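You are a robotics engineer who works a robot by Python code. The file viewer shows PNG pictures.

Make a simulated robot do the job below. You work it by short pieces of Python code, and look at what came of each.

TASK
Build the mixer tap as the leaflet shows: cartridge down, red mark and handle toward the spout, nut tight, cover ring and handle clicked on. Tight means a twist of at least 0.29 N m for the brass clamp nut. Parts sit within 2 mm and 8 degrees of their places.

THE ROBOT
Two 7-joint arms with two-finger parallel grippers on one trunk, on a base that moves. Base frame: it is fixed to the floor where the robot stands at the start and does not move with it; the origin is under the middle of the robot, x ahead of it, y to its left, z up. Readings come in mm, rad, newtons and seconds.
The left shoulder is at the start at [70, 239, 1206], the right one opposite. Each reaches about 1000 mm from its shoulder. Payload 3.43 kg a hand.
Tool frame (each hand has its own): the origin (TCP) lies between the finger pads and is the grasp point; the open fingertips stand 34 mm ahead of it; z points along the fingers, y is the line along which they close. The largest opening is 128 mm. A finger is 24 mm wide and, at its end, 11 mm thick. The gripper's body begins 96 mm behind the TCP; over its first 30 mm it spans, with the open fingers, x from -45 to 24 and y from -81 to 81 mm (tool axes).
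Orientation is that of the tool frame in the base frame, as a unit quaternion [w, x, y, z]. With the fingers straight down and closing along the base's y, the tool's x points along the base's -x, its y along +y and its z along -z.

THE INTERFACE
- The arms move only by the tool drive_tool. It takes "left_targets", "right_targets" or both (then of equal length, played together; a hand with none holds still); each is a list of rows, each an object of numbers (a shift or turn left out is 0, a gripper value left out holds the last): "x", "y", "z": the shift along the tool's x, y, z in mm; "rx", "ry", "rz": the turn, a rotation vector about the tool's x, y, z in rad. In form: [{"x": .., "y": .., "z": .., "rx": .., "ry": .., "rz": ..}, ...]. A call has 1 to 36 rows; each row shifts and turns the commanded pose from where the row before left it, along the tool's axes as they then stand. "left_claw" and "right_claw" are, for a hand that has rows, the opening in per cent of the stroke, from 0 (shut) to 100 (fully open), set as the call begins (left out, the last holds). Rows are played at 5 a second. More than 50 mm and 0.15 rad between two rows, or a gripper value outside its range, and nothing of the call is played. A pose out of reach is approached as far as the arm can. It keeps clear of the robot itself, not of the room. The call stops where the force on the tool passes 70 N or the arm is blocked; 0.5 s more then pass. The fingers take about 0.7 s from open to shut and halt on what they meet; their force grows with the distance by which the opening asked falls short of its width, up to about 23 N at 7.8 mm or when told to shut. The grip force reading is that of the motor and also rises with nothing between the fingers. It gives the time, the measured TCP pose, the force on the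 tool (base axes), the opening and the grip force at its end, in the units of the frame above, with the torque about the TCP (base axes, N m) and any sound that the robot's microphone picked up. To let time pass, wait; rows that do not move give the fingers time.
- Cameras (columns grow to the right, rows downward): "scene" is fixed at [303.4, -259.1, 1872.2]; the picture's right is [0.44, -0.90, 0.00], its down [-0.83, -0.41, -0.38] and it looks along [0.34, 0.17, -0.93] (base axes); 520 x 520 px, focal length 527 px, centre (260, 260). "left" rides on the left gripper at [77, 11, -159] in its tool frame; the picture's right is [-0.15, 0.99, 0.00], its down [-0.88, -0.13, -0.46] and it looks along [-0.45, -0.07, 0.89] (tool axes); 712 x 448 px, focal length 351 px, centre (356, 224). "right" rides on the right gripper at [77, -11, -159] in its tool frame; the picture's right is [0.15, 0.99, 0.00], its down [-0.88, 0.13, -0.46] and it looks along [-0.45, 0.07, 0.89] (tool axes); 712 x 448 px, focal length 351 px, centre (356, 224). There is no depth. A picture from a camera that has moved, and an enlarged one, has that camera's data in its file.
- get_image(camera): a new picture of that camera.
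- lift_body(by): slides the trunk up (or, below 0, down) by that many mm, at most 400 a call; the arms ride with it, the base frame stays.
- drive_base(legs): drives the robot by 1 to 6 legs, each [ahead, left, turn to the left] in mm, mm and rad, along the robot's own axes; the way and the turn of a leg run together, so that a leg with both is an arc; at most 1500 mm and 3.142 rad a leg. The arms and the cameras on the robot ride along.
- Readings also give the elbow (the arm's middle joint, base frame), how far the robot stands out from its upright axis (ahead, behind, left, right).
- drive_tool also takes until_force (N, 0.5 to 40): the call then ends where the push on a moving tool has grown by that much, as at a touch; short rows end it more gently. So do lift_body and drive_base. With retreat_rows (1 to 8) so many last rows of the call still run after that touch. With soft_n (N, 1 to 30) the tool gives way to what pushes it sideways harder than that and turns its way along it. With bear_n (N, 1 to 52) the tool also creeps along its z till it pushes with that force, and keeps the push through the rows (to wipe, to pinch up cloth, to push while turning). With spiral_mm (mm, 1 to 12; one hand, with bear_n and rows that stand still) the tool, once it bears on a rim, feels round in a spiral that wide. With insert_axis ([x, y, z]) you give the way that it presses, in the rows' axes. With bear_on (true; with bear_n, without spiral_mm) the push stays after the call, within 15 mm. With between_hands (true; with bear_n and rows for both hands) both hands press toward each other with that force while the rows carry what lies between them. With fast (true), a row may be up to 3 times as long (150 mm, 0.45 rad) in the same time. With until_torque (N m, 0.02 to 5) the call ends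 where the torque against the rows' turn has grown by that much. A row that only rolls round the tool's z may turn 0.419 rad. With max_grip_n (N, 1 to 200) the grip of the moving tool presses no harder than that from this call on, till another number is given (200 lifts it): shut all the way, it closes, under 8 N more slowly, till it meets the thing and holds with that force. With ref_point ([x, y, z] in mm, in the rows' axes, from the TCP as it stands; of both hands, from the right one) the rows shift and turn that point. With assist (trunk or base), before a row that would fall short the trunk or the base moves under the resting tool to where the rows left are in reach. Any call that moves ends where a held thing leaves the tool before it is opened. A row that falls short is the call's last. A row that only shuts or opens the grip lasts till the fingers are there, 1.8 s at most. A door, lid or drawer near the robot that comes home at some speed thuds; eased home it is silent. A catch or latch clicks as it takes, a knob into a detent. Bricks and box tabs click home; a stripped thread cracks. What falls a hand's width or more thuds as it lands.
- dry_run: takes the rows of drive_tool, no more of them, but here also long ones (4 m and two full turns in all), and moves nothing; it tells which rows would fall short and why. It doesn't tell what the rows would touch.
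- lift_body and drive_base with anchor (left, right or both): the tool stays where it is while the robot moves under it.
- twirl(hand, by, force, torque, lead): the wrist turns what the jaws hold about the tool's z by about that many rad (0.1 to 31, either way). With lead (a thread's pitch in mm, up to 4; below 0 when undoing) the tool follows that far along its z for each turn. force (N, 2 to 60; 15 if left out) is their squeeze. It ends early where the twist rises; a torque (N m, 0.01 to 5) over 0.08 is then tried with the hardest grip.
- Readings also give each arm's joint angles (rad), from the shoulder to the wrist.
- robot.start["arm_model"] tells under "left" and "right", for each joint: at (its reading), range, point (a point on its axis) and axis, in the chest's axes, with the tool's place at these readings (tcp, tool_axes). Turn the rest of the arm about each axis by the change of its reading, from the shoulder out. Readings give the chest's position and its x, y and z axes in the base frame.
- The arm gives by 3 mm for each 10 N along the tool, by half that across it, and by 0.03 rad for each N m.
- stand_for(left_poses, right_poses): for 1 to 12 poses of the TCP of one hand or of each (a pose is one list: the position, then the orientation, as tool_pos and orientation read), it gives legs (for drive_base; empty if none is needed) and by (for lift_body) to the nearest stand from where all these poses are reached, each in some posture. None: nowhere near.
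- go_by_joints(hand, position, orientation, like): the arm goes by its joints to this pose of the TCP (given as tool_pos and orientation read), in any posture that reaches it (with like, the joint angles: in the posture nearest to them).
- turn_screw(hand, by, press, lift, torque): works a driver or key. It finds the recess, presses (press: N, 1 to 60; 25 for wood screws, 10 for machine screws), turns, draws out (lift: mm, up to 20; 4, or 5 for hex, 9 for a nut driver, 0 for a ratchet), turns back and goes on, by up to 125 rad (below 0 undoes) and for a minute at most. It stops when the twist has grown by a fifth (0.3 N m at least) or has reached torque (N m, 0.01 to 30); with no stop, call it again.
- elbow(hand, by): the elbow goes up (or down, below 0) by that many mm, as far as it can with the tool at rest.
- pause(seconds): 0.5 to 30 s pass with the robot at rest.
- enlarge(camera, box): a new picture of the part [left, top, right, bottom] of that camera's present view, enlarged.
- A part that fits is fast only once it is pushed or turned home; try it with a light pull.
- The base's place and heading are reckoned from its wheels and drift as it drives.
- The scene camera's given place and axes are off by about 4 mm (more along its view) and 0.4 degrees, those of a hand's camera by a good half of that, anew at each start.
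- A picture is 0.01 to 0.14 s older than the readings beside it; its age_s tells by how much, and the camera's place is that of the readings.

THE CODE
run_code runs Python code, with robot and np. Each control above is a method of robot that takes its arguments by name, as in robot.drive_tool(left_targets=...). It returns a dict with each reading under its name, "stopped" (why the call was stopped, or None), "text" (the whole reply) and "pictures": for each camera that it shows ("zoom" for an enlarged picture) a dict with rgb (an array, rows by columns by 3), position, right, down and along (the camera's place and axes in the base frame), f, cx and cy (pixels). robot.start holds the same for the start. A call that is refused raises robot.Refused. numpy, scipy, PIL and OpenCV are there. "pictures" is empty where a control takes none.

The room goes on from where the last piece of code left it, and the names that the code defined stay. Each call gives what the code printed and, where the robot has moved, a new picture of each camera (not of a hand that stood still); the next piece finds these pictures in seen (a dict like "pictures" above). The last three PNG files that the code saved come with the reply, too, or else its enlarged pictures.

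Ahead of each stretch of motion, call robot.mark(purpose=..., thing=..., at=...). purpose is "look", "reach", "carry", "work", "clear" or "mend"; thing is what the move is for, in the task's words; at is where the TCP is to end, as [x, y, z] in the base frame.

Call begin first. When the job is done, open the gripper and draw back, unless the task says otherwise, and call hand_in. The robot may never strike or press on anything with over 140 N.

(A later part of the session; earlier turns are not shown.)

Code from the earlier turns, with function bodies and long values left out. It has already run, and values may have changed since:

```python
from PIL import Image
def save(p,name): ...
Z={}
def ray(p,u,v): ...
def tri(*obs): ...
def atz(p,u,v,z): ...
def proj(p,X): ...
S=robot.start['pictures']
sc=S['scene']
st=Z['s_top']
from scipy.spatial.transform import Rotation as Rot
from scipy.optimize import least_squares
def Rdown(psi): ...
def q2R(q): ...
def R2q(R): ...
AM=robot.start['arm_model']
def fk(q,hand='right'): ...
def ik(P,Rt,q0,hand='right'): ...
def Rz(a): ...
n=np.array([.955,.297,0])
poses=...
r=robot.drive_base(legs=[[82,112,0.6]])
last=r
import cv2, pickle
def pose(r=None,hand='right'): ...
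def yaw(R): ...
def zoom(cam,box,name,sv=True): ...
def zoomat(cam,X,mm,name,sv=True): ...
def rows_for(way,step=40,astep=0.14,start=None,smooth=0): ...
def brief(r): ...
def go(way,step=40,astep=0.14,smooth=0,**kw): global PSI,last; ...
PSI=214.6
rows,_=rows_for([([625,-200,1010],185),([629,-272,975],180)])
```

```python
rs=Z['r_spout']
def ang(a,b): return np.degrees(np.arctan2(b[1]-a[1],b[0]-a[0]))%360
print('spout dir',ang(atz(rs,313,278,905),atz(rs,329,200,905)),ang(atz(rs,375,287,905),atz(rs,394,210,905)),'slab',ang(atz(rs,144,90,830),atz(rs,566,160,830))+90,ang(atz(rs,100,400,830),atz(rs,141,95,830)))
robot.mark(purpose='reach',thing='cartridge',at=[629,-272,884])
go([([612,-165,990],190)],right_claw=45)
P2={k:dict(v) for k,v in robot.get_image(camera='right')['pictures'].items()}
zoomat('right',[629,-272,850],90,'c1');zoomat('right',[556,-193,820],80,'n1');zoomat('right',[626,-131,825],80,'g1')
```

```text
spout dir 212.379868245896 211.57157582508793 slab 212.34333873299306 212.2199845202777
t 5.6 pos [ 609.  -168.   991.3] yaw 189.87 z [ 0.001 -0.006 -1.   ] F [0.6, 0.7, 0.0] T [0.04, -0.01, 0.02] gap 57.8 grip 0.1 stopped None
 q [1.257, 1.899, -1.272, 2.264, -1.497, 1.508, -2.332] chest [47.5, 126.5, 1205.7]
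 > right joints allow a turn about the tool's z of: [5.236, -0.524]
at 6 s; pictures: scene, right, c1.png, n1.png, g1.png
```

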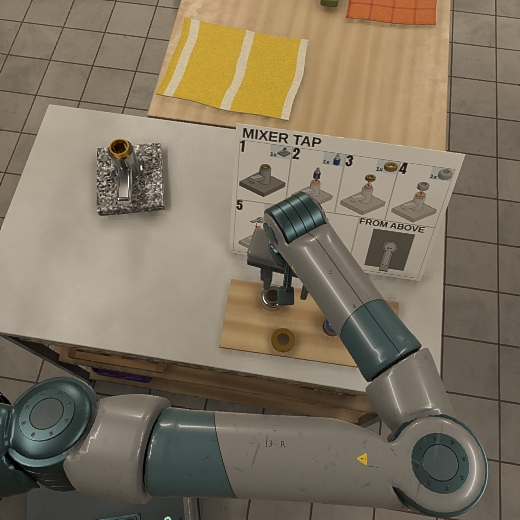

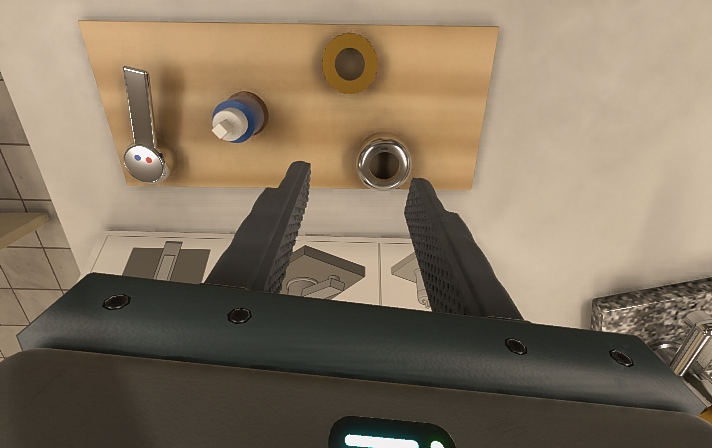

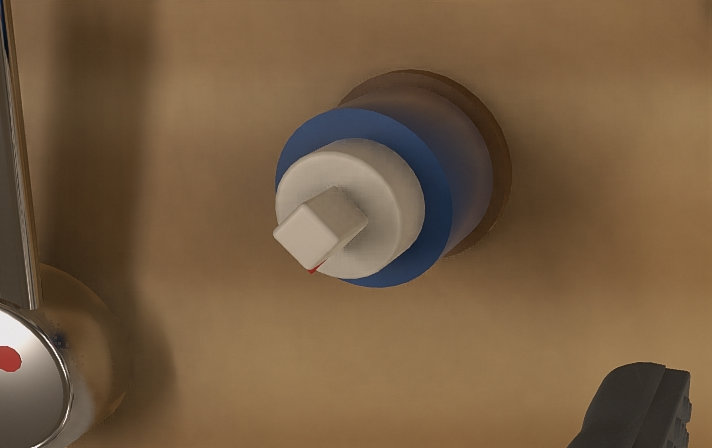

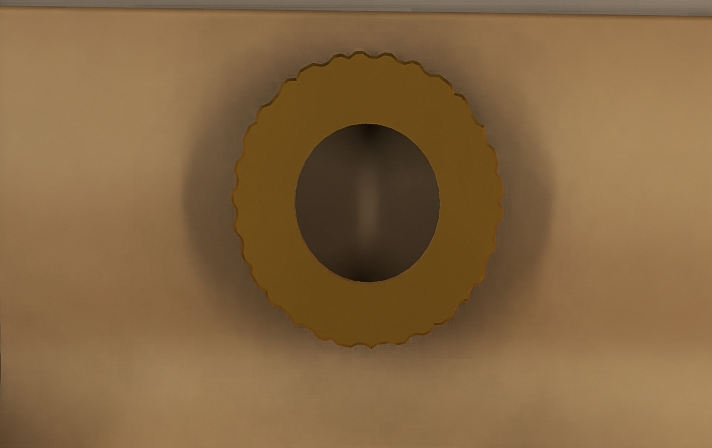

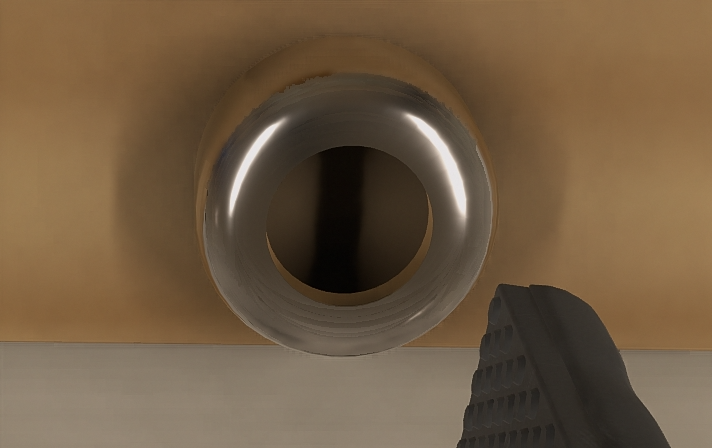

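```python
g=robot.get_image(camera='right');print(g.keys(),g['text']);print({k:v for k,v in g['pictures']['right'].items() if k!='rgb'})
zoomat('right',[660,-355,830],130,'h1',False)
for i,(u,v) in enumerate([(79,20),(498,27),(472,189),(126,185)]): zoom('right',[u-32,max(0,v-20),u+32,max(0,v-20)+40],'b1_%d'%i,False)
print('stem',atz(Z['c1'],306,236,881),'nut',atz(Z['n1'],367.5,203,820))
go([([629,-272,950],180)])
zoomat('right',[629,-272,855],70,'c2');zoomat('right',[556,-193,820],80,'n2');zoomat('right',[660,-355,830],130,'h2')
```

```text
dict_keys(['stopped', 'text', 'taken', 'pictures']) taken
{'position': array([ 535.9, -190.8, 1150.9]), 'right': array([-0.315,  0.949, -0.002]), 'down': array([0.845, 0.281, 0.456]), 'along': array([ 0.433,  0.141, -0.89 ]), 'f': 350.7, 'cx': 356.0, 'cy': 224.0, 'age_s': 0.113}
stem [ 624.382 -271.57   881.   ] nut [ 552.034 -191.784  820.   ]
t 6.6 pos [ 630.5 -268.9  949.3] yaw 180.12 z [-0.002  0.008 -1.   ] F [0.7, -0.4, -0.4] T [-0.03, -0.01, -0.02] gap 57.8 grip 0.0 stopped None
 q [1.248, 2.016, -1.454, 2.054, -1.524, 1.347, -2.499] chest [46.9, 126.0, 1205.9]
 > right joints allow a turn about the tool's z of: [5.411, -0.524]
at 7 s; pictures: scene, right, c2.png, n2.png, h2.png
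```

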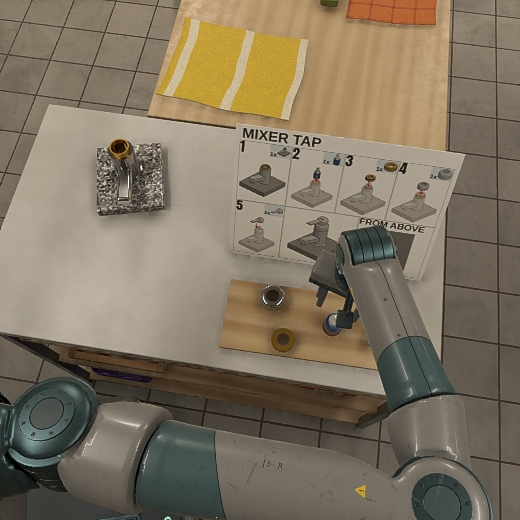

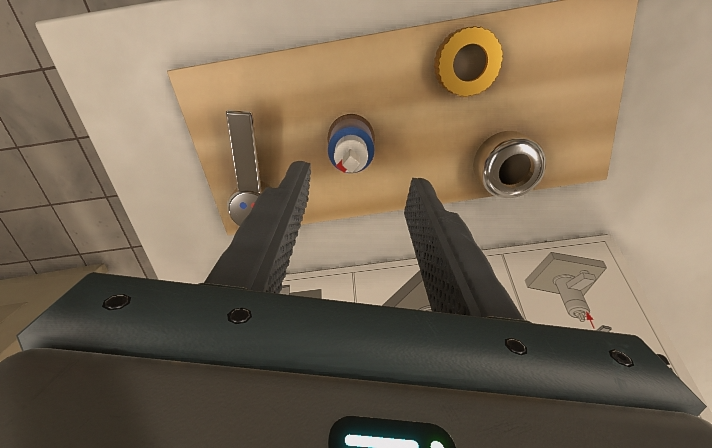

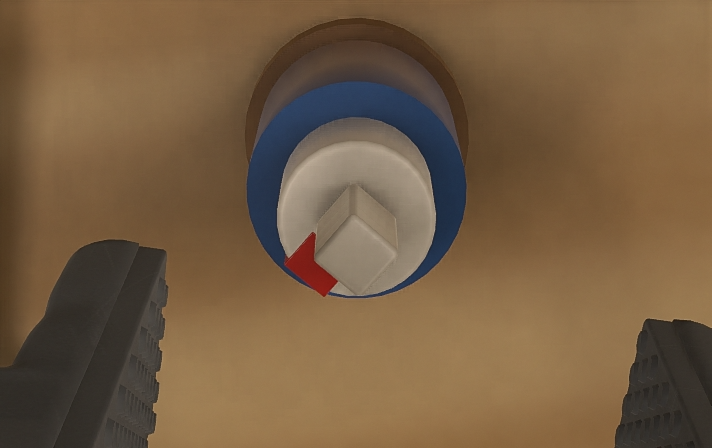

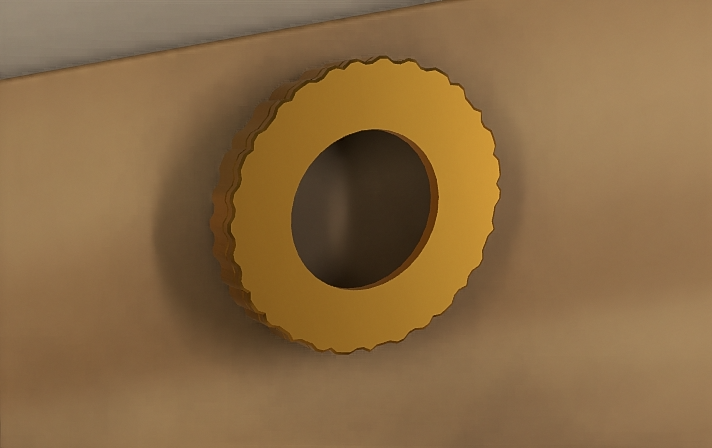

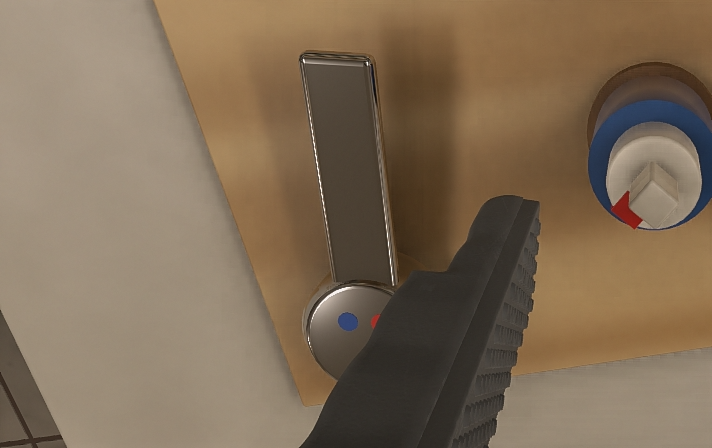

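```python
def camR(p):
    M=np.stack([p['right'],p['down'],p['along']],1);U,_,V=np.linalg.svd(M);return U@V
def mount(p,tool):
    t,R=tool;return R.T@(p['position']-t),R.T@camR(p)
for nm,p,tool in [('start',S['right'],pose(robot.start)),('spout',Z['r_spout'],Z['r_spout']['tool']),('c1',Z['c1'],Z['c1']['tool']),('h1',Z['h1'],Z['h1']['tool']),('c2',Z['c2'],Z['c2']['tool']),('seen',seen['right'],pose())]:
    m=mount(p,tool);print(nm,p['position'],m[0],m[1].T.ravel().round(4))
for i,(u,v) in enumerate([(168,70),(637,2),(607,179),(229,233)]): zoom('right',[u-32,max(0,v-20),u+32,max(0,v-20)+40],'b2_%d'%i,False)
zoom('right',[270,150,450,250],'f58')
zoomat('right',[626,-131,825],80,'g2')
im=np.vstack([np.hstack([Z['b%d_%d'%(j,i)]['rgb'] for i in (0,2)]) for j in (1,2)]);Image.fromarray(im).save('corn.png')
```

```text
start [ 363.3 -296.6 1250.9] [  74.816  -11.616 -158.128] [ 0.146  0.989 -0.003 -0.88   0.129 -0.457 -0.452  0.069  0.889]
spout [ 511.5   88.5 1252.4] [  76.685  -12.259 -159.561] [ 0.145  0.989 -0.002 -0.881  0.128 -0.455 -0.45   0.068  0.89 ]
c1 [ 535.9 -190.8 1150.9] [  76.009  -10.886 -159.499] [ 0.147  0.989 -0.004 -0.88   0.13  -0.457 -0.451  0.07   0.889]
h1 [ 535.9 -190.8 1150.9] [  76.009  -10.886 -159.499] [ 0.147  0.989 -0.004 -0.88   0.13  -0.457 -0.451  0.07   0.889]
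c2 [ 555.8 -281.7 1108.7] [  75.043  -11.375 -159.347] [ 0.147  0.989 -0.002 -0.881  0.13  -0.454 -0.449  0.069  0.891]
seen [ 555.8 -281.7 1108.7] [  75.043  -11.375 -159.347] [ 0.147  0.989 -0.002 -0.881  0.13  -0.454 -0.449  0.069  0.891]
at 7 s; pictures: f58.png, g2.png, corn.png
```

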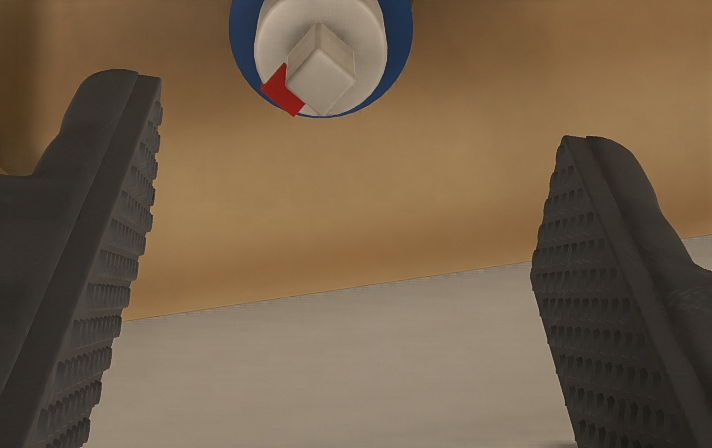

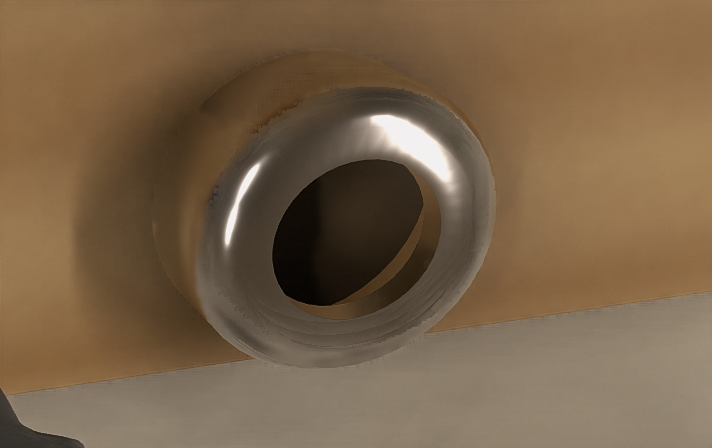

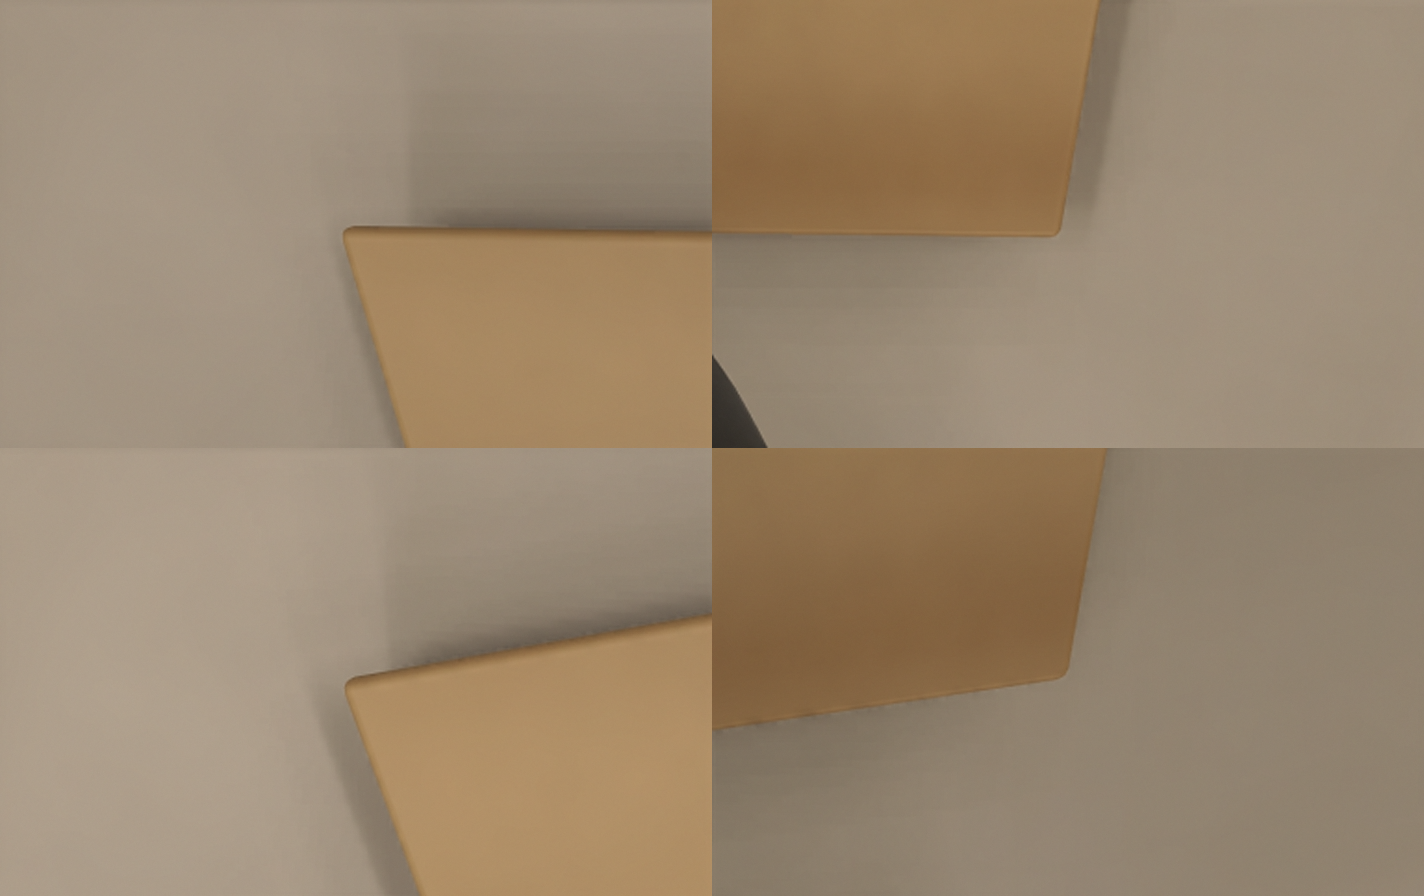

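```python
from scipy.ndimage import map_coordinates, gaussian_filter
MS=[mount(p,t) for p,t in [(S['right'],pose(robot.start)),(Z['r_spout'],Z['r_spout']['tool']),(Z['c1'],Z['c1']['tool']),(Z['c2'],Z['c2']['tool'])]]
def MNT():
    return np.mean([m[0] for m in MS],0),Rot.from_matrix(np.array([m[1] for m in MS])).mean().as_matrix()
def toolof(p):
    mp,mR=MNT();R=camR(p)@mR.T;return p['position']-R@mp,R
def intool(p):
    mp,mR=MNT();q=dict(p);q.update(position=mp,right=mR[:,0],down=mR[:,1],along=mR[:,2]);return q
def circ(c,r,a): return np.array(c)+r*np.stack([np.cos(a),np.sin(a),0*a],-1)
def edges(p,c,r,arcs=[(0,360)],w=1.0,da=4):
    im=gaussian_filter(p['rgb'].astype(float),(1,1,0));out=[]
    for a0,a1 in arcs:
        for a in np.radians(np.arange(a0,a1,da)):
            rr=np.linspace(r-w,r+w,61);X=np.array(c)+rr[:,None]*np.array([np.cos(a),np.sin(a),0]);uv=proj(p,X)
            if uv.min()<2 or uv[:,0].max()>im.shape[1]-2 or uv[:,1].max()>im.shape[0]-2: continue
            s=np.stack([map_coordinates(im[...,k],[uv[:,1]-.5,uv[:,0]-.5],order=1) for k in range(3)],1)
            gm=gaussian_filter(np.linalg.norm(np.gradient(s,axis=0),axis=1),2);i=gm.argmax()
            if 1<i<59: out.append(uv[i])
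    return np.array(out)
def backz(p,uv,z): return np.array([atz(p,u,v,z) for u,v in uv])
def fit1(p,c,r,arcs=[(0,360)],w=1.0,it=3):
    c=np.array(c,float)
    for k in range(it):
        E=edges(p,c,r,arcs,w if k==0 else min(w,0.6));X=backz(p,E,c[2])
        s=least_squares(lambda t:np.linalg.norm(X[:,:2]-t[:2],axis=1)-t[2],[c[0],c[1],r],loss='cauchy',f_scale=0.08);c[:2]=s.x[:2];r=s.x[2]
    ok=abs(s.fun)<0.2
    return c,r,E[ok],round(ok.mean(),2)
def draw(p,cs,name,pts=None):
    im=np.ascontiguousarray(p['rgb']).copy()
    for c,r in cs:
        for u,v in proj(p,circ(c,r,np.radians(np.arange(0,360,5)))): cv2.circle(im,(int(u),int(v)),1,(0,255,0),-1)
    if pts is not None:
        for u,v in pts: cv2.circle(im,(int(u),int(v)),2,(255,0,255),-1)
    Image.fromarray(im).save(name+'.png')
def trX(*obs): return tri(*[(p,*proj(p,c)) for p,c in obs])
F={}
for nm,uv,z,r,arcs in [('n1',(367.5,203),820,12.6,[(0,360)]),('n2',(365,210),820,12.6,[(0,360)]),('c1',(364,198),847,17.5,[(20,250)]),('c2',(357,189),847,17.5,[(30,310)]),('g1',(350,226),829,14,[(0,360)]),('g2',(357,240),829,14,[(0,360)])]:
    F[nm]=fit1(Z[nm],atz(Z[nm],*uv,z),r,arcs);print(nm,F[nm][0],F[nm][1],F[nm][3])
for k in 'ncg': print(k,trX((Z[k+'1'],F[k+'1'][0]),(Z[k+'2'],F[k+'2'][0])))
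print('stem',tri((Z['c1'],306,236),(Z['c2'],357,255)))
print('corners',tri((Z['b1_0'],342,228),(Z['b2_0'],343,234)),tri((Z['b1_2'],348,237),(Z['b2_2'],355,230)))
f=intool(Z['f58'])
for z in (30,32,34,36): print(z,atz(f,161,78,z),atz(f,563,136,z),atz(f,531,272,z))
print(toolof(Z['c2']))
```

```text
n1 [ 552.264 -191.724  820.   ] 12.892719754465332 1.0
n2 [ 554.015 -191.912  820.   ] 13.034490723620078 1.0
c1 [ 624.683 -271.615  847.   ] 17.639757255943888 0.98
c2 [ 626.198 -272.069  847.   ] 17.641384049302665 0.97
g1 [ 626.221 -132.773  829.   ] 14.736580872742266 0.94
g2 [ 627.704 -132.238  829.   ] 14.708564158307468 0.92
n (array([ 553.2, -191.6,  818.5]), [0.8, 0.8])
c (array([ 625.9, -272.1,  845.4]), [0.7, 0.7])
g (array([ 626.7, -132.9,  829.9]), [0.7, 0.7])
stem (array([ 625.5, -272. ,  879.7]), [0.7, 0.7])
corners (array([ 595.1, -425.9,  801. ]), [0.7, 0.7]) (array([629.5, -31.3, 801.4]), [0.8, 0.8])
30 [ 13.891 -27.364  30.   ] [13.725 30.472 30.   ] [-8.077 30.422 30.   ]
32 [ 13.238 -27.531  32.   ] [13.07  30.916 32.   ] [-8.962 30.866 32.   ]
34 [ 12.585 -27.699  34.   ] [12.415 31.361 34.   ] [-9.847 31.31  34.   ]
36 [ 11.932 -27.866  36.   ] [11.761 31.805 36.   ] [-10.732  31.753  36.   ]
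(array([ 630.792, -268.804,  949.365]), array([[-1.   , -0.003, -0.004],
       [-0.003,  1.   ,  0.007],
       [ 0.004,  0.007, -1.   ]]))
at 7 s; pictures: none, as the robot has not moved
```

```python
DC=np.array([-1.3,-1.8,0.])
def cal(p):
    q=dict(p);t,R=toolof(p);q['position']=p['position']+R@DC;return q
def ctool(p):
    q=intool(p);q['position']=q['position']+DC;return q
def now():
    p=robot.get_image(camera='right')['pictures']['right'];return toolof(p)
def go(way,step=40,astep=0.14,smooth=0,start=None,**kw):
    global last,PSI
    rows,a=rows_for(way,step,astep,smooth=smooth,start=start or now())
    last=robot.drive_tool(right_targets=rows,**kw);PSI=a;after();return last
def after():
    brief(last)
    p=last['pictures'].get('right') or robot.get_image(camera='right')['pictures']['right']
    MS.append(mount(p,pose()));t,R=now();print(' cam-derived',t,'yaw %.2f'%yaw(R),R[:,2])
go([([627.7,-273.9,910],180,40),([627.7,-273.9,884],180,14)])
zoomat('right',[627,-273,855],60,'c3')
p=ctool(Z['c3']);print(proj(p,[0,0,38]))
```

```text
t 7.7 pos [ 627.2 -273.9  883.7] yaw 180.23 z [ 0.    -0.004 -1.   ] F [-0.3, 0.5, 0.1] T [0.01, -0.01, -0.01] gap 57.8 grip 0.2 stopped None
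 q [1.237, 1.979, -1.637, 2.039, -1.627, 1.18, -2.473] chest [49.5, 127.6, 1207.6]
 > right joints allow a turn about the tool's z of: [5.411, -0.524]
 cam-derived [ 626.314 -273.944  883.054] yaw 180.25 [ 0.001 -0.006 -1.   ]
[362.311 183.325]
at 8 s; pictures: scene, right, c3.png
```

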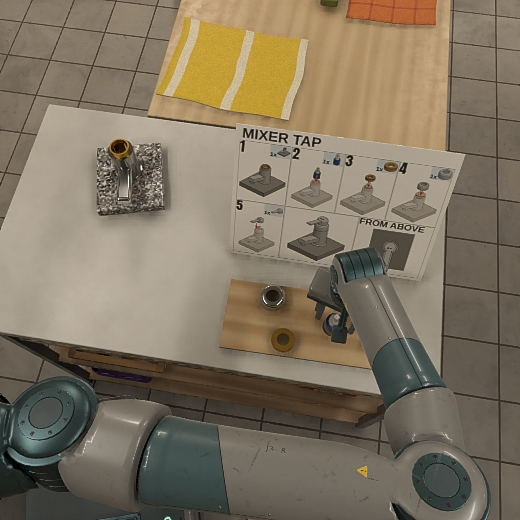

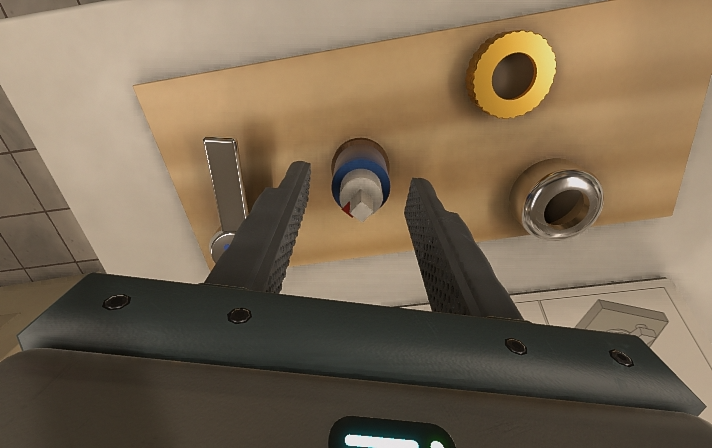

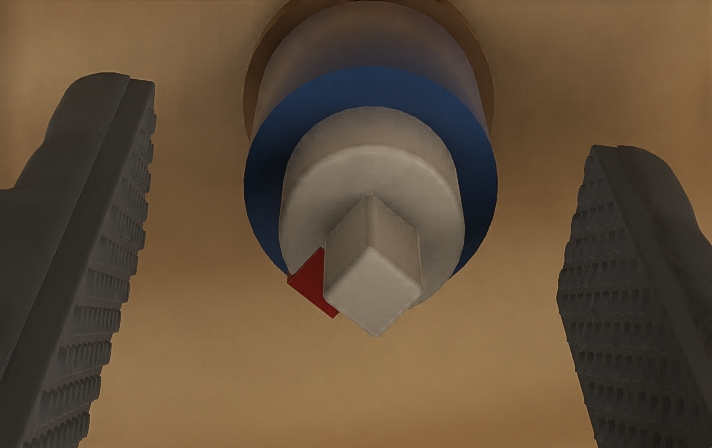

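```python
p=ctool(Z['c3'])
for z in (36,38):
    c,r,E,ok=fit1(p,atz(p,371,185,z),17.6,[(-130,130)]);print(c,r,ok)
F['c3']=fit1(Z['c3'],atz(Z['c3'],371,185,846),17.6,[(50,310)]);print(F['c3'][0],F['c3'][1])
print(trX(*[(cal(Z[k]),F[k][0]+(cal(Z[k])['position']-Z[k]['position'])) for k in ('c1','c2','c3')]))
def line(p,a,b,w=4,n=25):
    im=gaussian_filter(p['rgb'].astype(float),(1,1,0));a=np.array(a,float);b=np.array(b,float);d=(b-a)/np.linalg.norm(b-a);nn=np.array([-d[1],d[0]]);out=[]
    for t in np.linspace(0.12,0.88,n):
        uv=a+(b-a)*t+np.linspace(-w,w,81)[:,None]*nn
        s=np.stack([map_coordinates(im[...,k],[uv[:,1]-.5,uv[:,0]-.5],order=3) for k in range(3)],1)
        out.append(uv[np.linalg.norm(np.gradient(s,axis=0),axis=1).argmax()])
    out=np.array(out);vx,vy,x0,y0=cv2.fitLine(out.astype(np.float32),cv2.DIST_HUBER,0,0.01,0.01).ravel();v=np.array([vx,vy]);o=np.array([x0,y0])
    return o+v*((a-o)@v),o+v*((b-o)@v)
def ldir(p,a,b,z,**k):
    a,b=line(p,a,b,**k);return ang(atz(p,*a,z),atz(p,*b,z))
print('red front edge',ldir(Z['c3'],(287,283),(333,319),862)-90,ldir(Z['c2'],(284,263),(324,297),862)-90)
print('stem edges',ldir(Z['c3'],(324,298),(372,336),879)-90,ldir(Z['c3'],(419,299),(378,336),879),ldir(Z['c1'],(274,235),(306,269),879)-90)
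print('slab',ldir(rs,(144,90),(566,160),830)+90,ldir(rs,(150,60),(565,129),800)+90,'spout',ldir(rs,(313,278),(329,200),905),ldir(rs,(375,287),(394,210),905))
zoomat('right',[554,-192,820],80,'n3',False);zoomat('right',[627,-132,825],80,'g3');zoomat('right',[660,-355,830],130,'h3',False)
```

```text
[-0.035  1.156 36.   ] 17.49507629084885 1.0
[-0.801  1.304 38.   ] 17.67468226209885 1.0
[ 625.47 -271.15  846.  ] 17.58813492392166
(array([ 627.1, -273.4,  845.9]), [0.4, 0.8, 0.5])
red front edge -32.182010010058306 -34.070592613496956
stem edges -32.09298198032193 326.1468442711931 -32.24812643809258
slab 212.01578596617605 212.1289228144364 spout 211.0249810772171 210.1319029282182
at 8 s; pictures: g3.png
```

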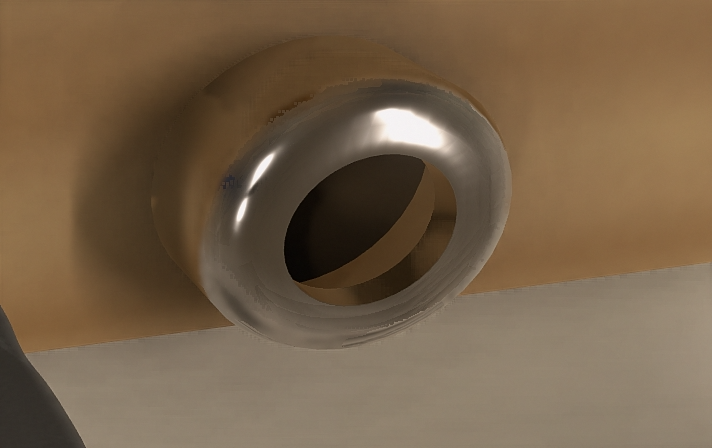

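```python
def rel(rows,**kw):
    global last
    last=robot.drive_tool(right_targets=rows,**kw);after();return last
rel([{'y':1.1},{}],right_claw=0)
robot.mark(purpose='carry',thing='cartridge',at=[740,287,980])
if 19<last['right_finger_gap']<26:
    rel([{'z':-12},{'z':-25},{'z':-35},{'z':-30}])
zoomat('right',now()[0]-[0,0,30],70,'c4')
rows,_=rows_for([([625,-200,1045],170),([640,100,1060],110),([740,287,1050],65)],smooth=3)
print(len(rows),robot.dry_run(right_targets=rows)['text'])
l=Z['l_tap2'];print(atz(l,247,372,942))
```

```text
t 9.0 pos [ 626.9 -273.   884.2] yaw 180.23 z [ 0.    -0.004 -1.   ] F [0.0, -1.5, 1.1] T [-0.02, 0.02, -0.02] gap 22.7 grip 21.6 stopped None
 q [1.236, 1.977, -1.634, 2.039, -1.627, 1.182, -2.471] chest [49.4, 127.7, 1207.6]
 > right joints allow a turn about the tool's z of: [5.411, -0.524]
 cam-derived [ 627.326 -273.476  884.564] yaw 180.14 [ 0.001 -0.006 -1.   ]
t 10.4 pos [ 627.1 -274.1  985.6] yaw 180.23 z [ 0.    -0.004 -1.   ] F [-0.3, 0.3, -1.2] T [-0.02, -0.02, -0.02] gap 22.7 grip 21.8 stopped None
 q [1.253, 2.044, -1.358, 2.065, -1.484, 1.442, -2.51] chest [48.0, 125.4, 1205.8]
 > right joints allow a turn about the tool's z of: [5.411, -0.349]
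 cam-derived [ 626.264 -273.257  985.114] yaw 180.28 [ 0.    -0.005 -1.   ]
17 every row is in reach
[732.297 308.512 942.   ]
at 10 s; pictures: scene, right, c4.png
```

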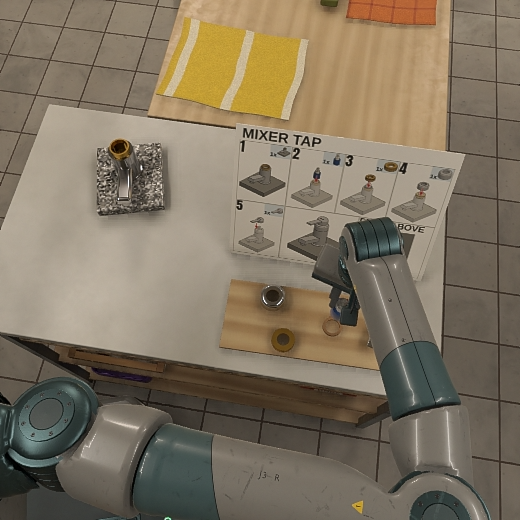

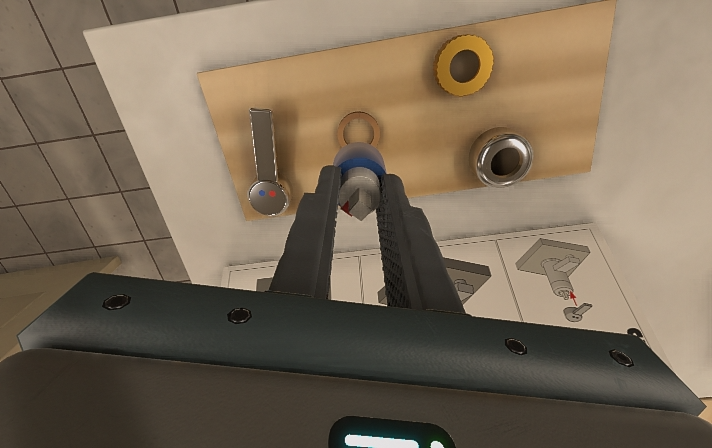

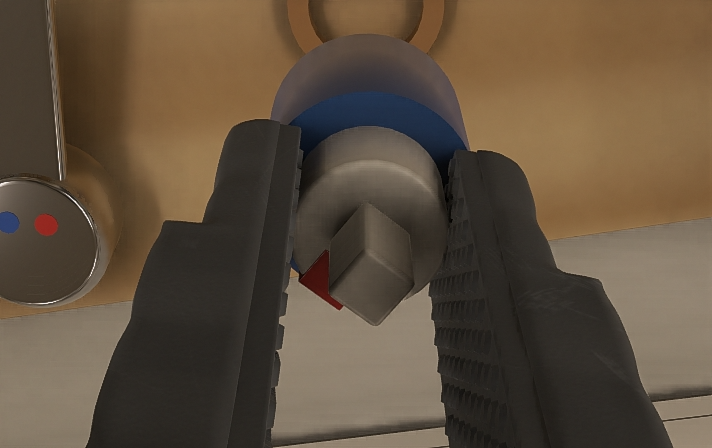

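```python
zoomat('right',[660,-355,830],130,'h4',False);zoomat('right',[554,-192,820],80,'n4',False);zoomat('right',[627,-132,825],80,'g4',False)
l3=zoom('left',[45,190,200,320],'l_tap3',False);s3=zoom('scene',[85,125,175,215],'s_tap3')
print({k:v for k,v in l.items() if k not in('rgb','tool')});print({k:v for k,v in l3.items() if k not in('rgb','tool')})
print(atz(l3,247,372,942),atz(s3,197.5,126,942),tri((l3,247,372),(s3,197.5,126)))
print('slab corners',tri((rs,566,160),(l3,463,36)),tri((rs,142,90),(l3,138,70)))
print('before',atz(Z['l_tap'],112,199,832))
print('spout tip',tri((rs,362,203),(l3,180,101)))
print(last['left_tool_pos'],last['left_orientation'],last['robot x, y, heading'])
p=ctool(Z['c4'])
print(fit1(p,[0,0,36],17.5,[(-45,45)])[::1][:2],fit1(p,[0,0,76],17.5,[(-55,55)],w=1.5)[:2])
draw(p,[([0,0,36],17.5),([0,0,76],17.5),([0,0,20],12)],'o')
```

```text
{'position': array([ 319.6,  487.2, 1303.4]), 'right': array([-0.443,  0.897,  0.001]), 'down': array([0.799, 0.395, 0.453]), 'along': array([ 0.406,  0.201, -0.891]), 'f': 1208.4, 'cx': 1160.7, 'cy': 117.2, 'age_s': 0.104, 'cam': 'left'}
{'position': array([ 319.3,  486.5, 1302.3]), 'right': array([-0.443,  0.897,  0.003]), 'down': array([0.8  , 0.394, 0.453]), 'along': array([ 0.405,  0.203, -0.891]), 'f': 1208.4, 'cx': 1160.7, 'cy': 117.2, 'age_s': 0.11, 'cam': 'left'}
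[729.307 309.59  942.   ] [740.016 285.767 942.   ] (array([751.2, 299.1, 921.1]), [1.4, 1.4])
slab corners (array([638.1, 306. , 814.5]), [1.5, 1.5]) (array([718.2, 180.4, 813.9]), [1.6, 1.6])
before [712.024 180.863 832.   ]
spout tip (array([670.5, 238.5, 881.2]), [1.1, 1.1])
[388.4, 518.8, 1144.5] [0.0, -0.298, 0.954, 0.001] [47.2, 123.7, 0.604]
(array([ 0.726,  0.122, 36.   ]), np.float64(17.607896745720772)) (array([-0.609,  0.271, 76.   ]), np.float64(17.938686351724026))
at 10 s; pictures: s_tap3.png, o.png
```

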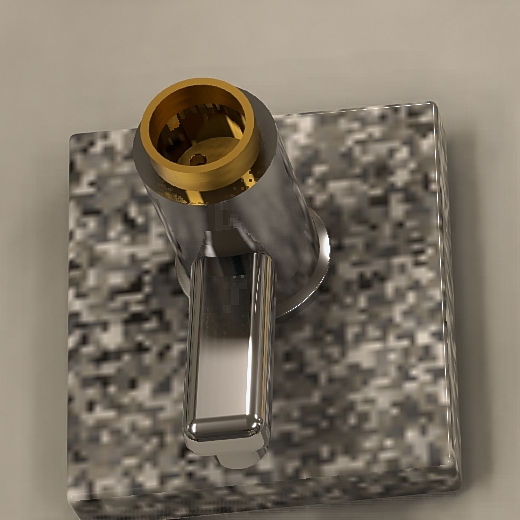

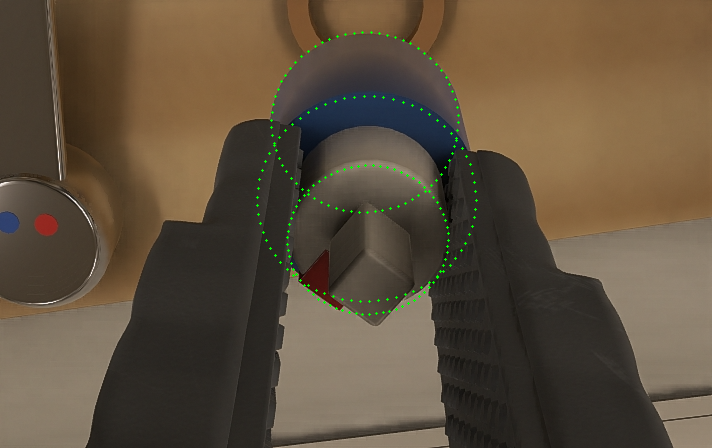

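```python
robot.mark(purpose='carry',thing='cartridge',at=[751,299,960])
go([([630,-190,1030],168),([665,70,1045],110),([735,230,1040],75)],smooth=3)
z=zoomat('right',[751,299,910],90,'t1');zoomat('right',[720,280,860],230,'t1w')
zoom('left',[0,180,200,340],'lt1')
```

```text
t 14.2 pos [ 737.8  230.9 1041.6] yaw 74.63 z [ 0.003  0.002 -1.   ] F [-0.2, 0.6, -0.4] T [-0.01, -0.03, 0.0] gap 22.7 grip 21.4 stopped None
 q [1.55, 0.827, -1.335, 1.682, -1.567, 1.787, 0.154] chest [48.4, 127.4, 1203.9]
 > right joints allow a turn about the tool's z of: [2.793, -3.142]
 cam-derived [ 738.15   231.196 1041.284] yaw 74.72 [ 0.002  0.003 -1.   ]
at 14 s; pictures: scene, right, t1.png, t1w.png, lt1.png
```

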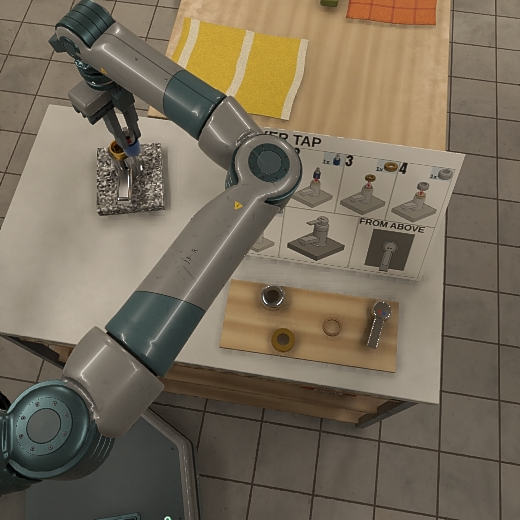

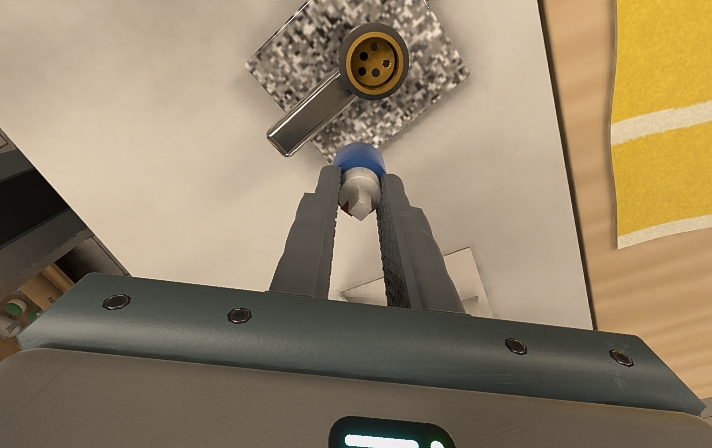

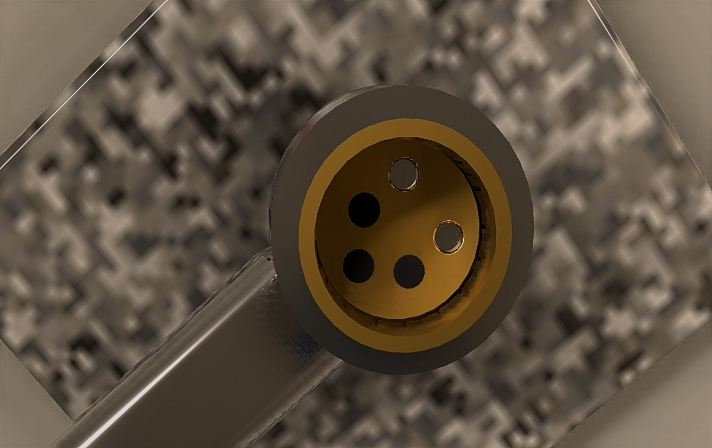

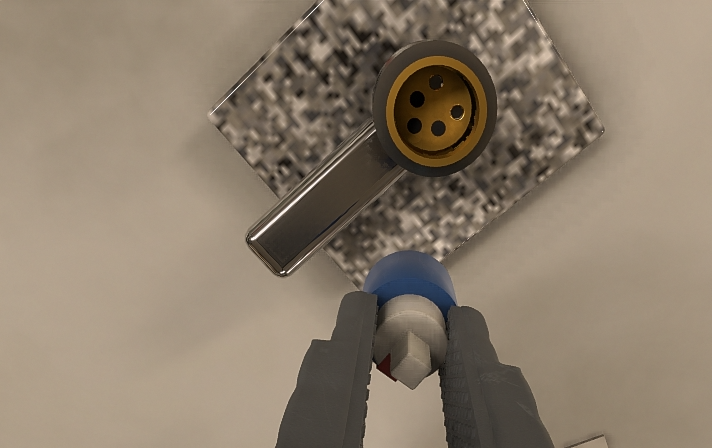

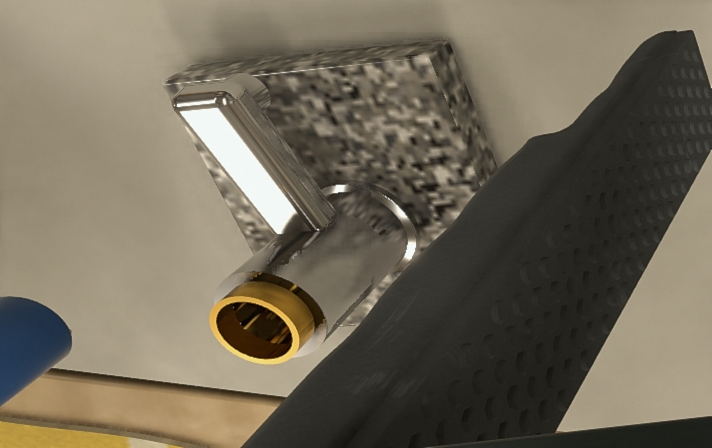

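```python
p=cal(Z['t1'])
for r0 in (18,22):
    f_=fit1(p,atz(p,406,235,921),r0,w=1.2);print(f_[0],f_[1],f_[3])
F['t1']=f_
lt=Z['lt1'];fl=fit1(lt,atz(lt,255,330,921),22);print(fl[0],fl[1],fl[3])
fs=fit1(st,atz(st,237,205,921),21.5);print(fs[0],fs[1],fs[3])
print(trX((p,F['t1'][0]),(lt,fl[0])),trX((p,F['t1'][0]),(st,fs[0])))
zf=882
h1=fit1(p,atz(p,403,174,zf),3.3,w=0.6);h2=fit1(p,atz(p,448,237,zf),3.3,w=0.6);print(h1[:2],h2[:2],ang(h1[0],h2[0]))
d1=fit1(p,atz(p,364,210,zf),3.6,w=0.6);d2=fit1(p,atz(p,409,271,zf),3.6,w=0.6);print(d1[:2],d2[:2],ang(d1[0],d2[0]))
w=cal(Z['t1w']);print('slab',ldir(w,(208,116),(322,0),814),ldir(w,(604,131),(525,0),814),'spout',ldir(w,(370,121),(248,230),875),ldir(w,(402,175),(288,276),875))
c4=ctool(Z['c4']);print('mark in tool',ldir(c4,(299,280),(339,310),20),ldir(c4,(330,290),(372,326),2),ldir(c4,(412,290),(378,326),2))
```

```text
[757.794 292.536 921.   ] 17.66641033396432 0.98
[757.79  292.527 921.   ] 20.759689851449764 1.0
[755.204 297.613 921.   ] 20.903872157489076 0.79
[750.16 298.37 921.  ] 20.87546888495558 0.96
(array([758.7, 294.1, 917.4]), [1.9, 1.9]) (array([753.8, 295.3, 922.2]), [4.8, 4.8])
(array([760.613, 303.459, 882.   ]), np.float64(2.9776197882357582)) (array([769.289, 289.845, 882.   ]), np.float64(3.1758905890448785)) 302.5082391178284
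(array([751.217, 297.595, 882.   ]), np.float64(3.476486353063355)) (array([759.825, 284.008, 882.   ]), np.float64(3.4898967041355413)) 302.35424925953777
slab 32.17648906993884 122.86064861753655 spout 211.0325014302998 211.54571386306563
mark in tool 120.09027029501544 119.84545763088806 210.11499289159784
at 14 s; pictures: none, as the robot has not moved
```

```python
def now():
    global last
    p=robot.get_image(camera='right')['pictures']['right'];t,R=toolof(p);t2,R2=pose()
    return (t+t2)/2,Rot.from_matrix(np.array([R,R2])).mean().as_matrix()
go([([754,283,1022],64),([757.8,292.5,1007],62.3)],step=30)
zoomat('right',[757.8,292.5,950],70,'t2');zoom('left',[10,270,130,370],'lt2')
```

```text
t 15.3 pos [ 757.6  290.5 1009. ] yaw 62.26 z [ 0.  0. -1.] F [-0.1, -0.9, 0.5] T [0.02, -0.06, 0.0] gap 22.7 grip 21.2 stopped None
 q [1.515, 0.689, -1.36, 1.504, -1.63, 1.737, 0.323] chest [48.4, 127.4, 1203.8]
 > right joints allow a turn about the tool's z of: [2.618, -3.316]
 cam-derived [ 758.558  290.966 1008.952] yaw 62.22 [ 0.     0.002 -1.   ]
at 15 s; pictures: scene, right, t2.png, lt2.png
```

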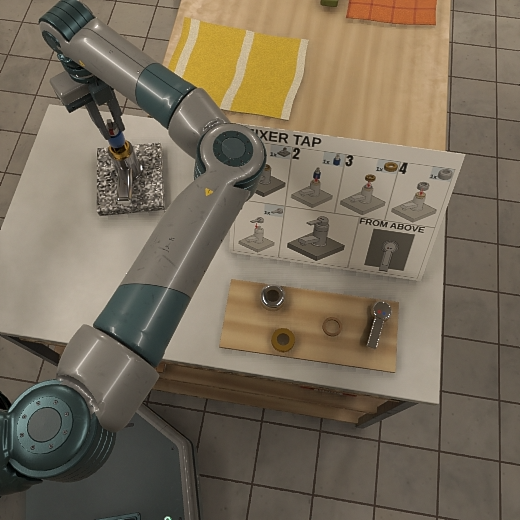

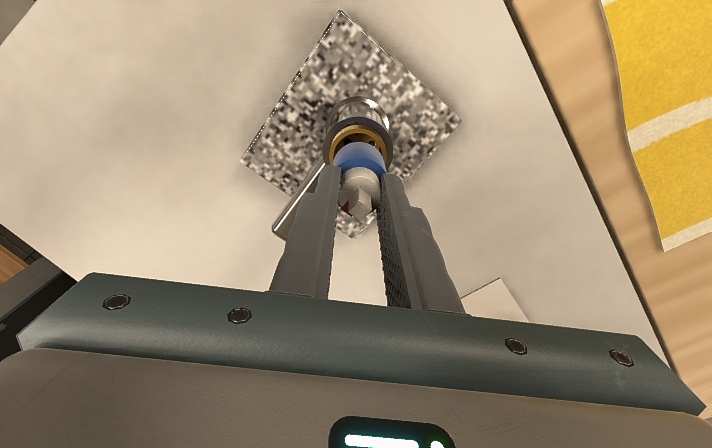

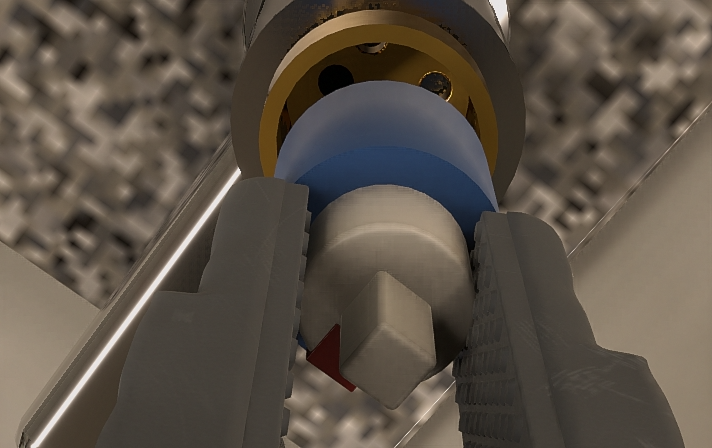

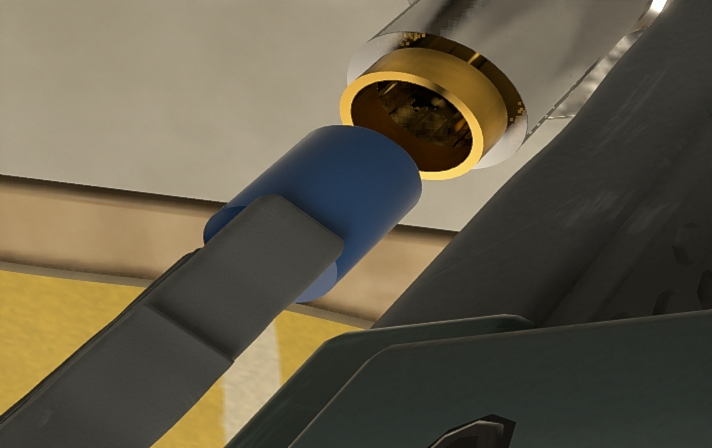

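```python
def fitr(p,c,r,arcs=[(0,360)],w=1.0,it=3):
    c=np.array(c,float)
    for k in range(it):
        E=edges(p,c,r,arcs,w if k==0 else min(w,0.6),da=3);X=backz(p,E,c[2])
        s=least_squares(lambda t:np.linalg.norm(X[:,:2]-t[:2],axis=1)-r,c[:2],loss='cauchy',f_scale=0.1);c[:2]=s.x
    return c,round(float(np.median(abs(s.fun))),3)
p=cal(Z['t2']);lt=Z['lt2']
a=fitr(p,[757.8,292.5,917.5],21,[(-15,150)],w=1.5);print('rim R',a,fit1(p,a[0],21,[(-15,150)])[:2],fit1(p,a[0],17.9,[(-5,140)])[:2])
print('rim two views',trX((p,a[0]),(cal(Z['t1']),F['t1'][0])))
b=fitr(p,[758.4,291,933],17.5,[(0,125)],w=1.5);print('bottom R',b)
t_=fitr(p,[758.4,291,973],17.5,[(20,105)],w=1.5);print('top R',t_)
al=fitr(lt,atz(lt,412,126,917.5),21,[(30,260)]);print('rim L',al)
bl=fitr(lt,atz(lt,361,171,933),17.5,[(75,235)],w=2);print('bottom L',bl)
A=trX((p,a[0]),(lt,al[0]));B=trX((p,b[0]),(lt,bl[0]));print(A,B,B[0]-A[0])
print('mark',ldir(p,(306,358),(351,392),989)-90,ldir(p,(342,371),(388,408),1007)-90,ldir(p,(434,370),(395,408),1007))
draw(lt,[(al[0],21),(bl[0],17.5),(bl[0]+[0,0,40],17.5)],'o1');draw(p,[(a[0],21),(b[0],17.5),(t_[0],17.5)],'o2')
```

```text
rim R (array([757.191, 292.712, 917.5  ]), 0.18) (array([757.161, 292.928, 917.5  ]), np.float64(20.991156502523488)) (array([758.783, 294.122, 917.5  ]), np.float64(16.894367663801955))
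rim two views (array([757.6, 292.6, 918. ]), [0.4, 0.4])
bottom R (array([760.063, 291.76 , 933.   ]), 0.065)
top R (array([755.94 , 292.072, 973.   ]), 0.21)
rim L (array([759.319, 296.978, 917.5  ]), 0.069)
bottom L (array([765.619, 293.246, 933.   ]), 0.149)
(array([757.8, 295.5, 919.2]), [2.2, 2.2]) (array([760.7, 294.3, 937.3]), [1.2, 1.2]) [ 2.9 -1.2 18.1]
mark 212.3148324705686 217.23201538257786 210.04066586951248
at 15 s; pictures: o1.png, o2.png
```

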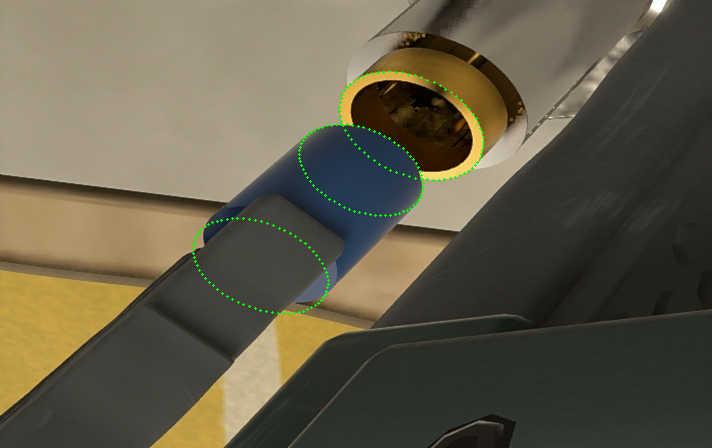

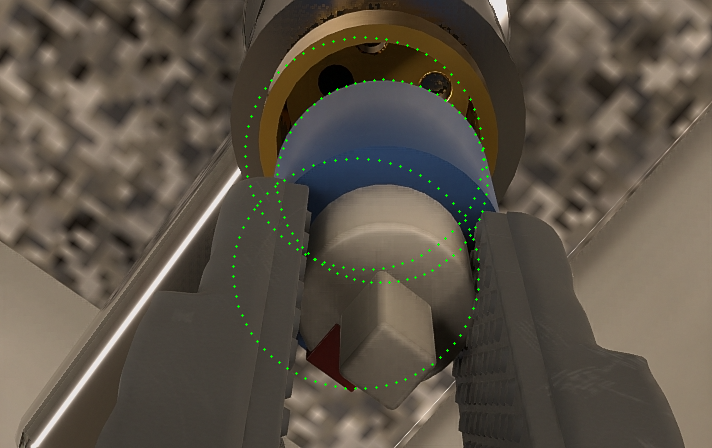

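```python
def fitp(p,pts,z,r=None):
    X=backz(p,pts,z)
    if r is None:
        s=least_squares(lambda t:np.linalg.norm(X[:,:2]-t[:2],axis=1)-t[2],[*X[:,:2].mean(0),15]);return np.r_[s.x[:2],z],s.x[2]
    c,_=fitp(p,pts,z);s=least_squares(lambda t:np.linalg.norm(X[:,:2]-t[:2],axis=1)-r,c[:2]);return np.r_[s.x,z],r
print(toolof(Z['t2'])[0],proj(p,[758.5,291,973]))
c0,r0=fitp(p,[(259,145),(290,59),(378,24),(462,60),(498,150)],917.5);print(c0,r0)
a=fit1(p,c0,r0,[(-20,155)],w=0.5);print('rim',a[0],a[1],a[3])
c0,r0=fitp(p,[(275,150),(305,70),(378,42),(447,70),(480,140)],917.5);ai=fit1(p,c0,r0,[(-10,145)],w=0.5);print('bore',ai[0],ai[1],ai[3])
c0,r0=fitp(p,[(279,160),(310,106),(380,80),(445,102),(480,152)],935);b=fit1(p,c0,r0,[(0,140)],w=0.5);print('bottom',b[0],b[1],b[3])
c0,r0=fitp(p,[(301,180),(340,154),(384,146),(440,158),(494,208)],973);t_=fit1(p,c0,r0,[(15,105)],w=0.4);print('top',t_[0],t_[1],t_[3])
draw(p,[a[:2],ai[:2],b[:2],t_[:2]],'o2')
zoom('left',[35,280,115,345],'lt2b')
```

```text
[ 759.515  291.432 1008.903] [375.81  279.107]
[760.096 294.046 917.5  ] 21.015283902012765
rim [760.273 293.976 917.5  ] 20.99645054562753 0.98
bore [760.267 294.021 917.5  ] 17.87501325086918 0.95
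bottom [760.009 291.877 935.   ] 17.821955991981117 1.0
top [760.346 292.434 973.   ] 17.496866737332482 1.0
at 15 s; pictures: o2.png, lt2b.png
```

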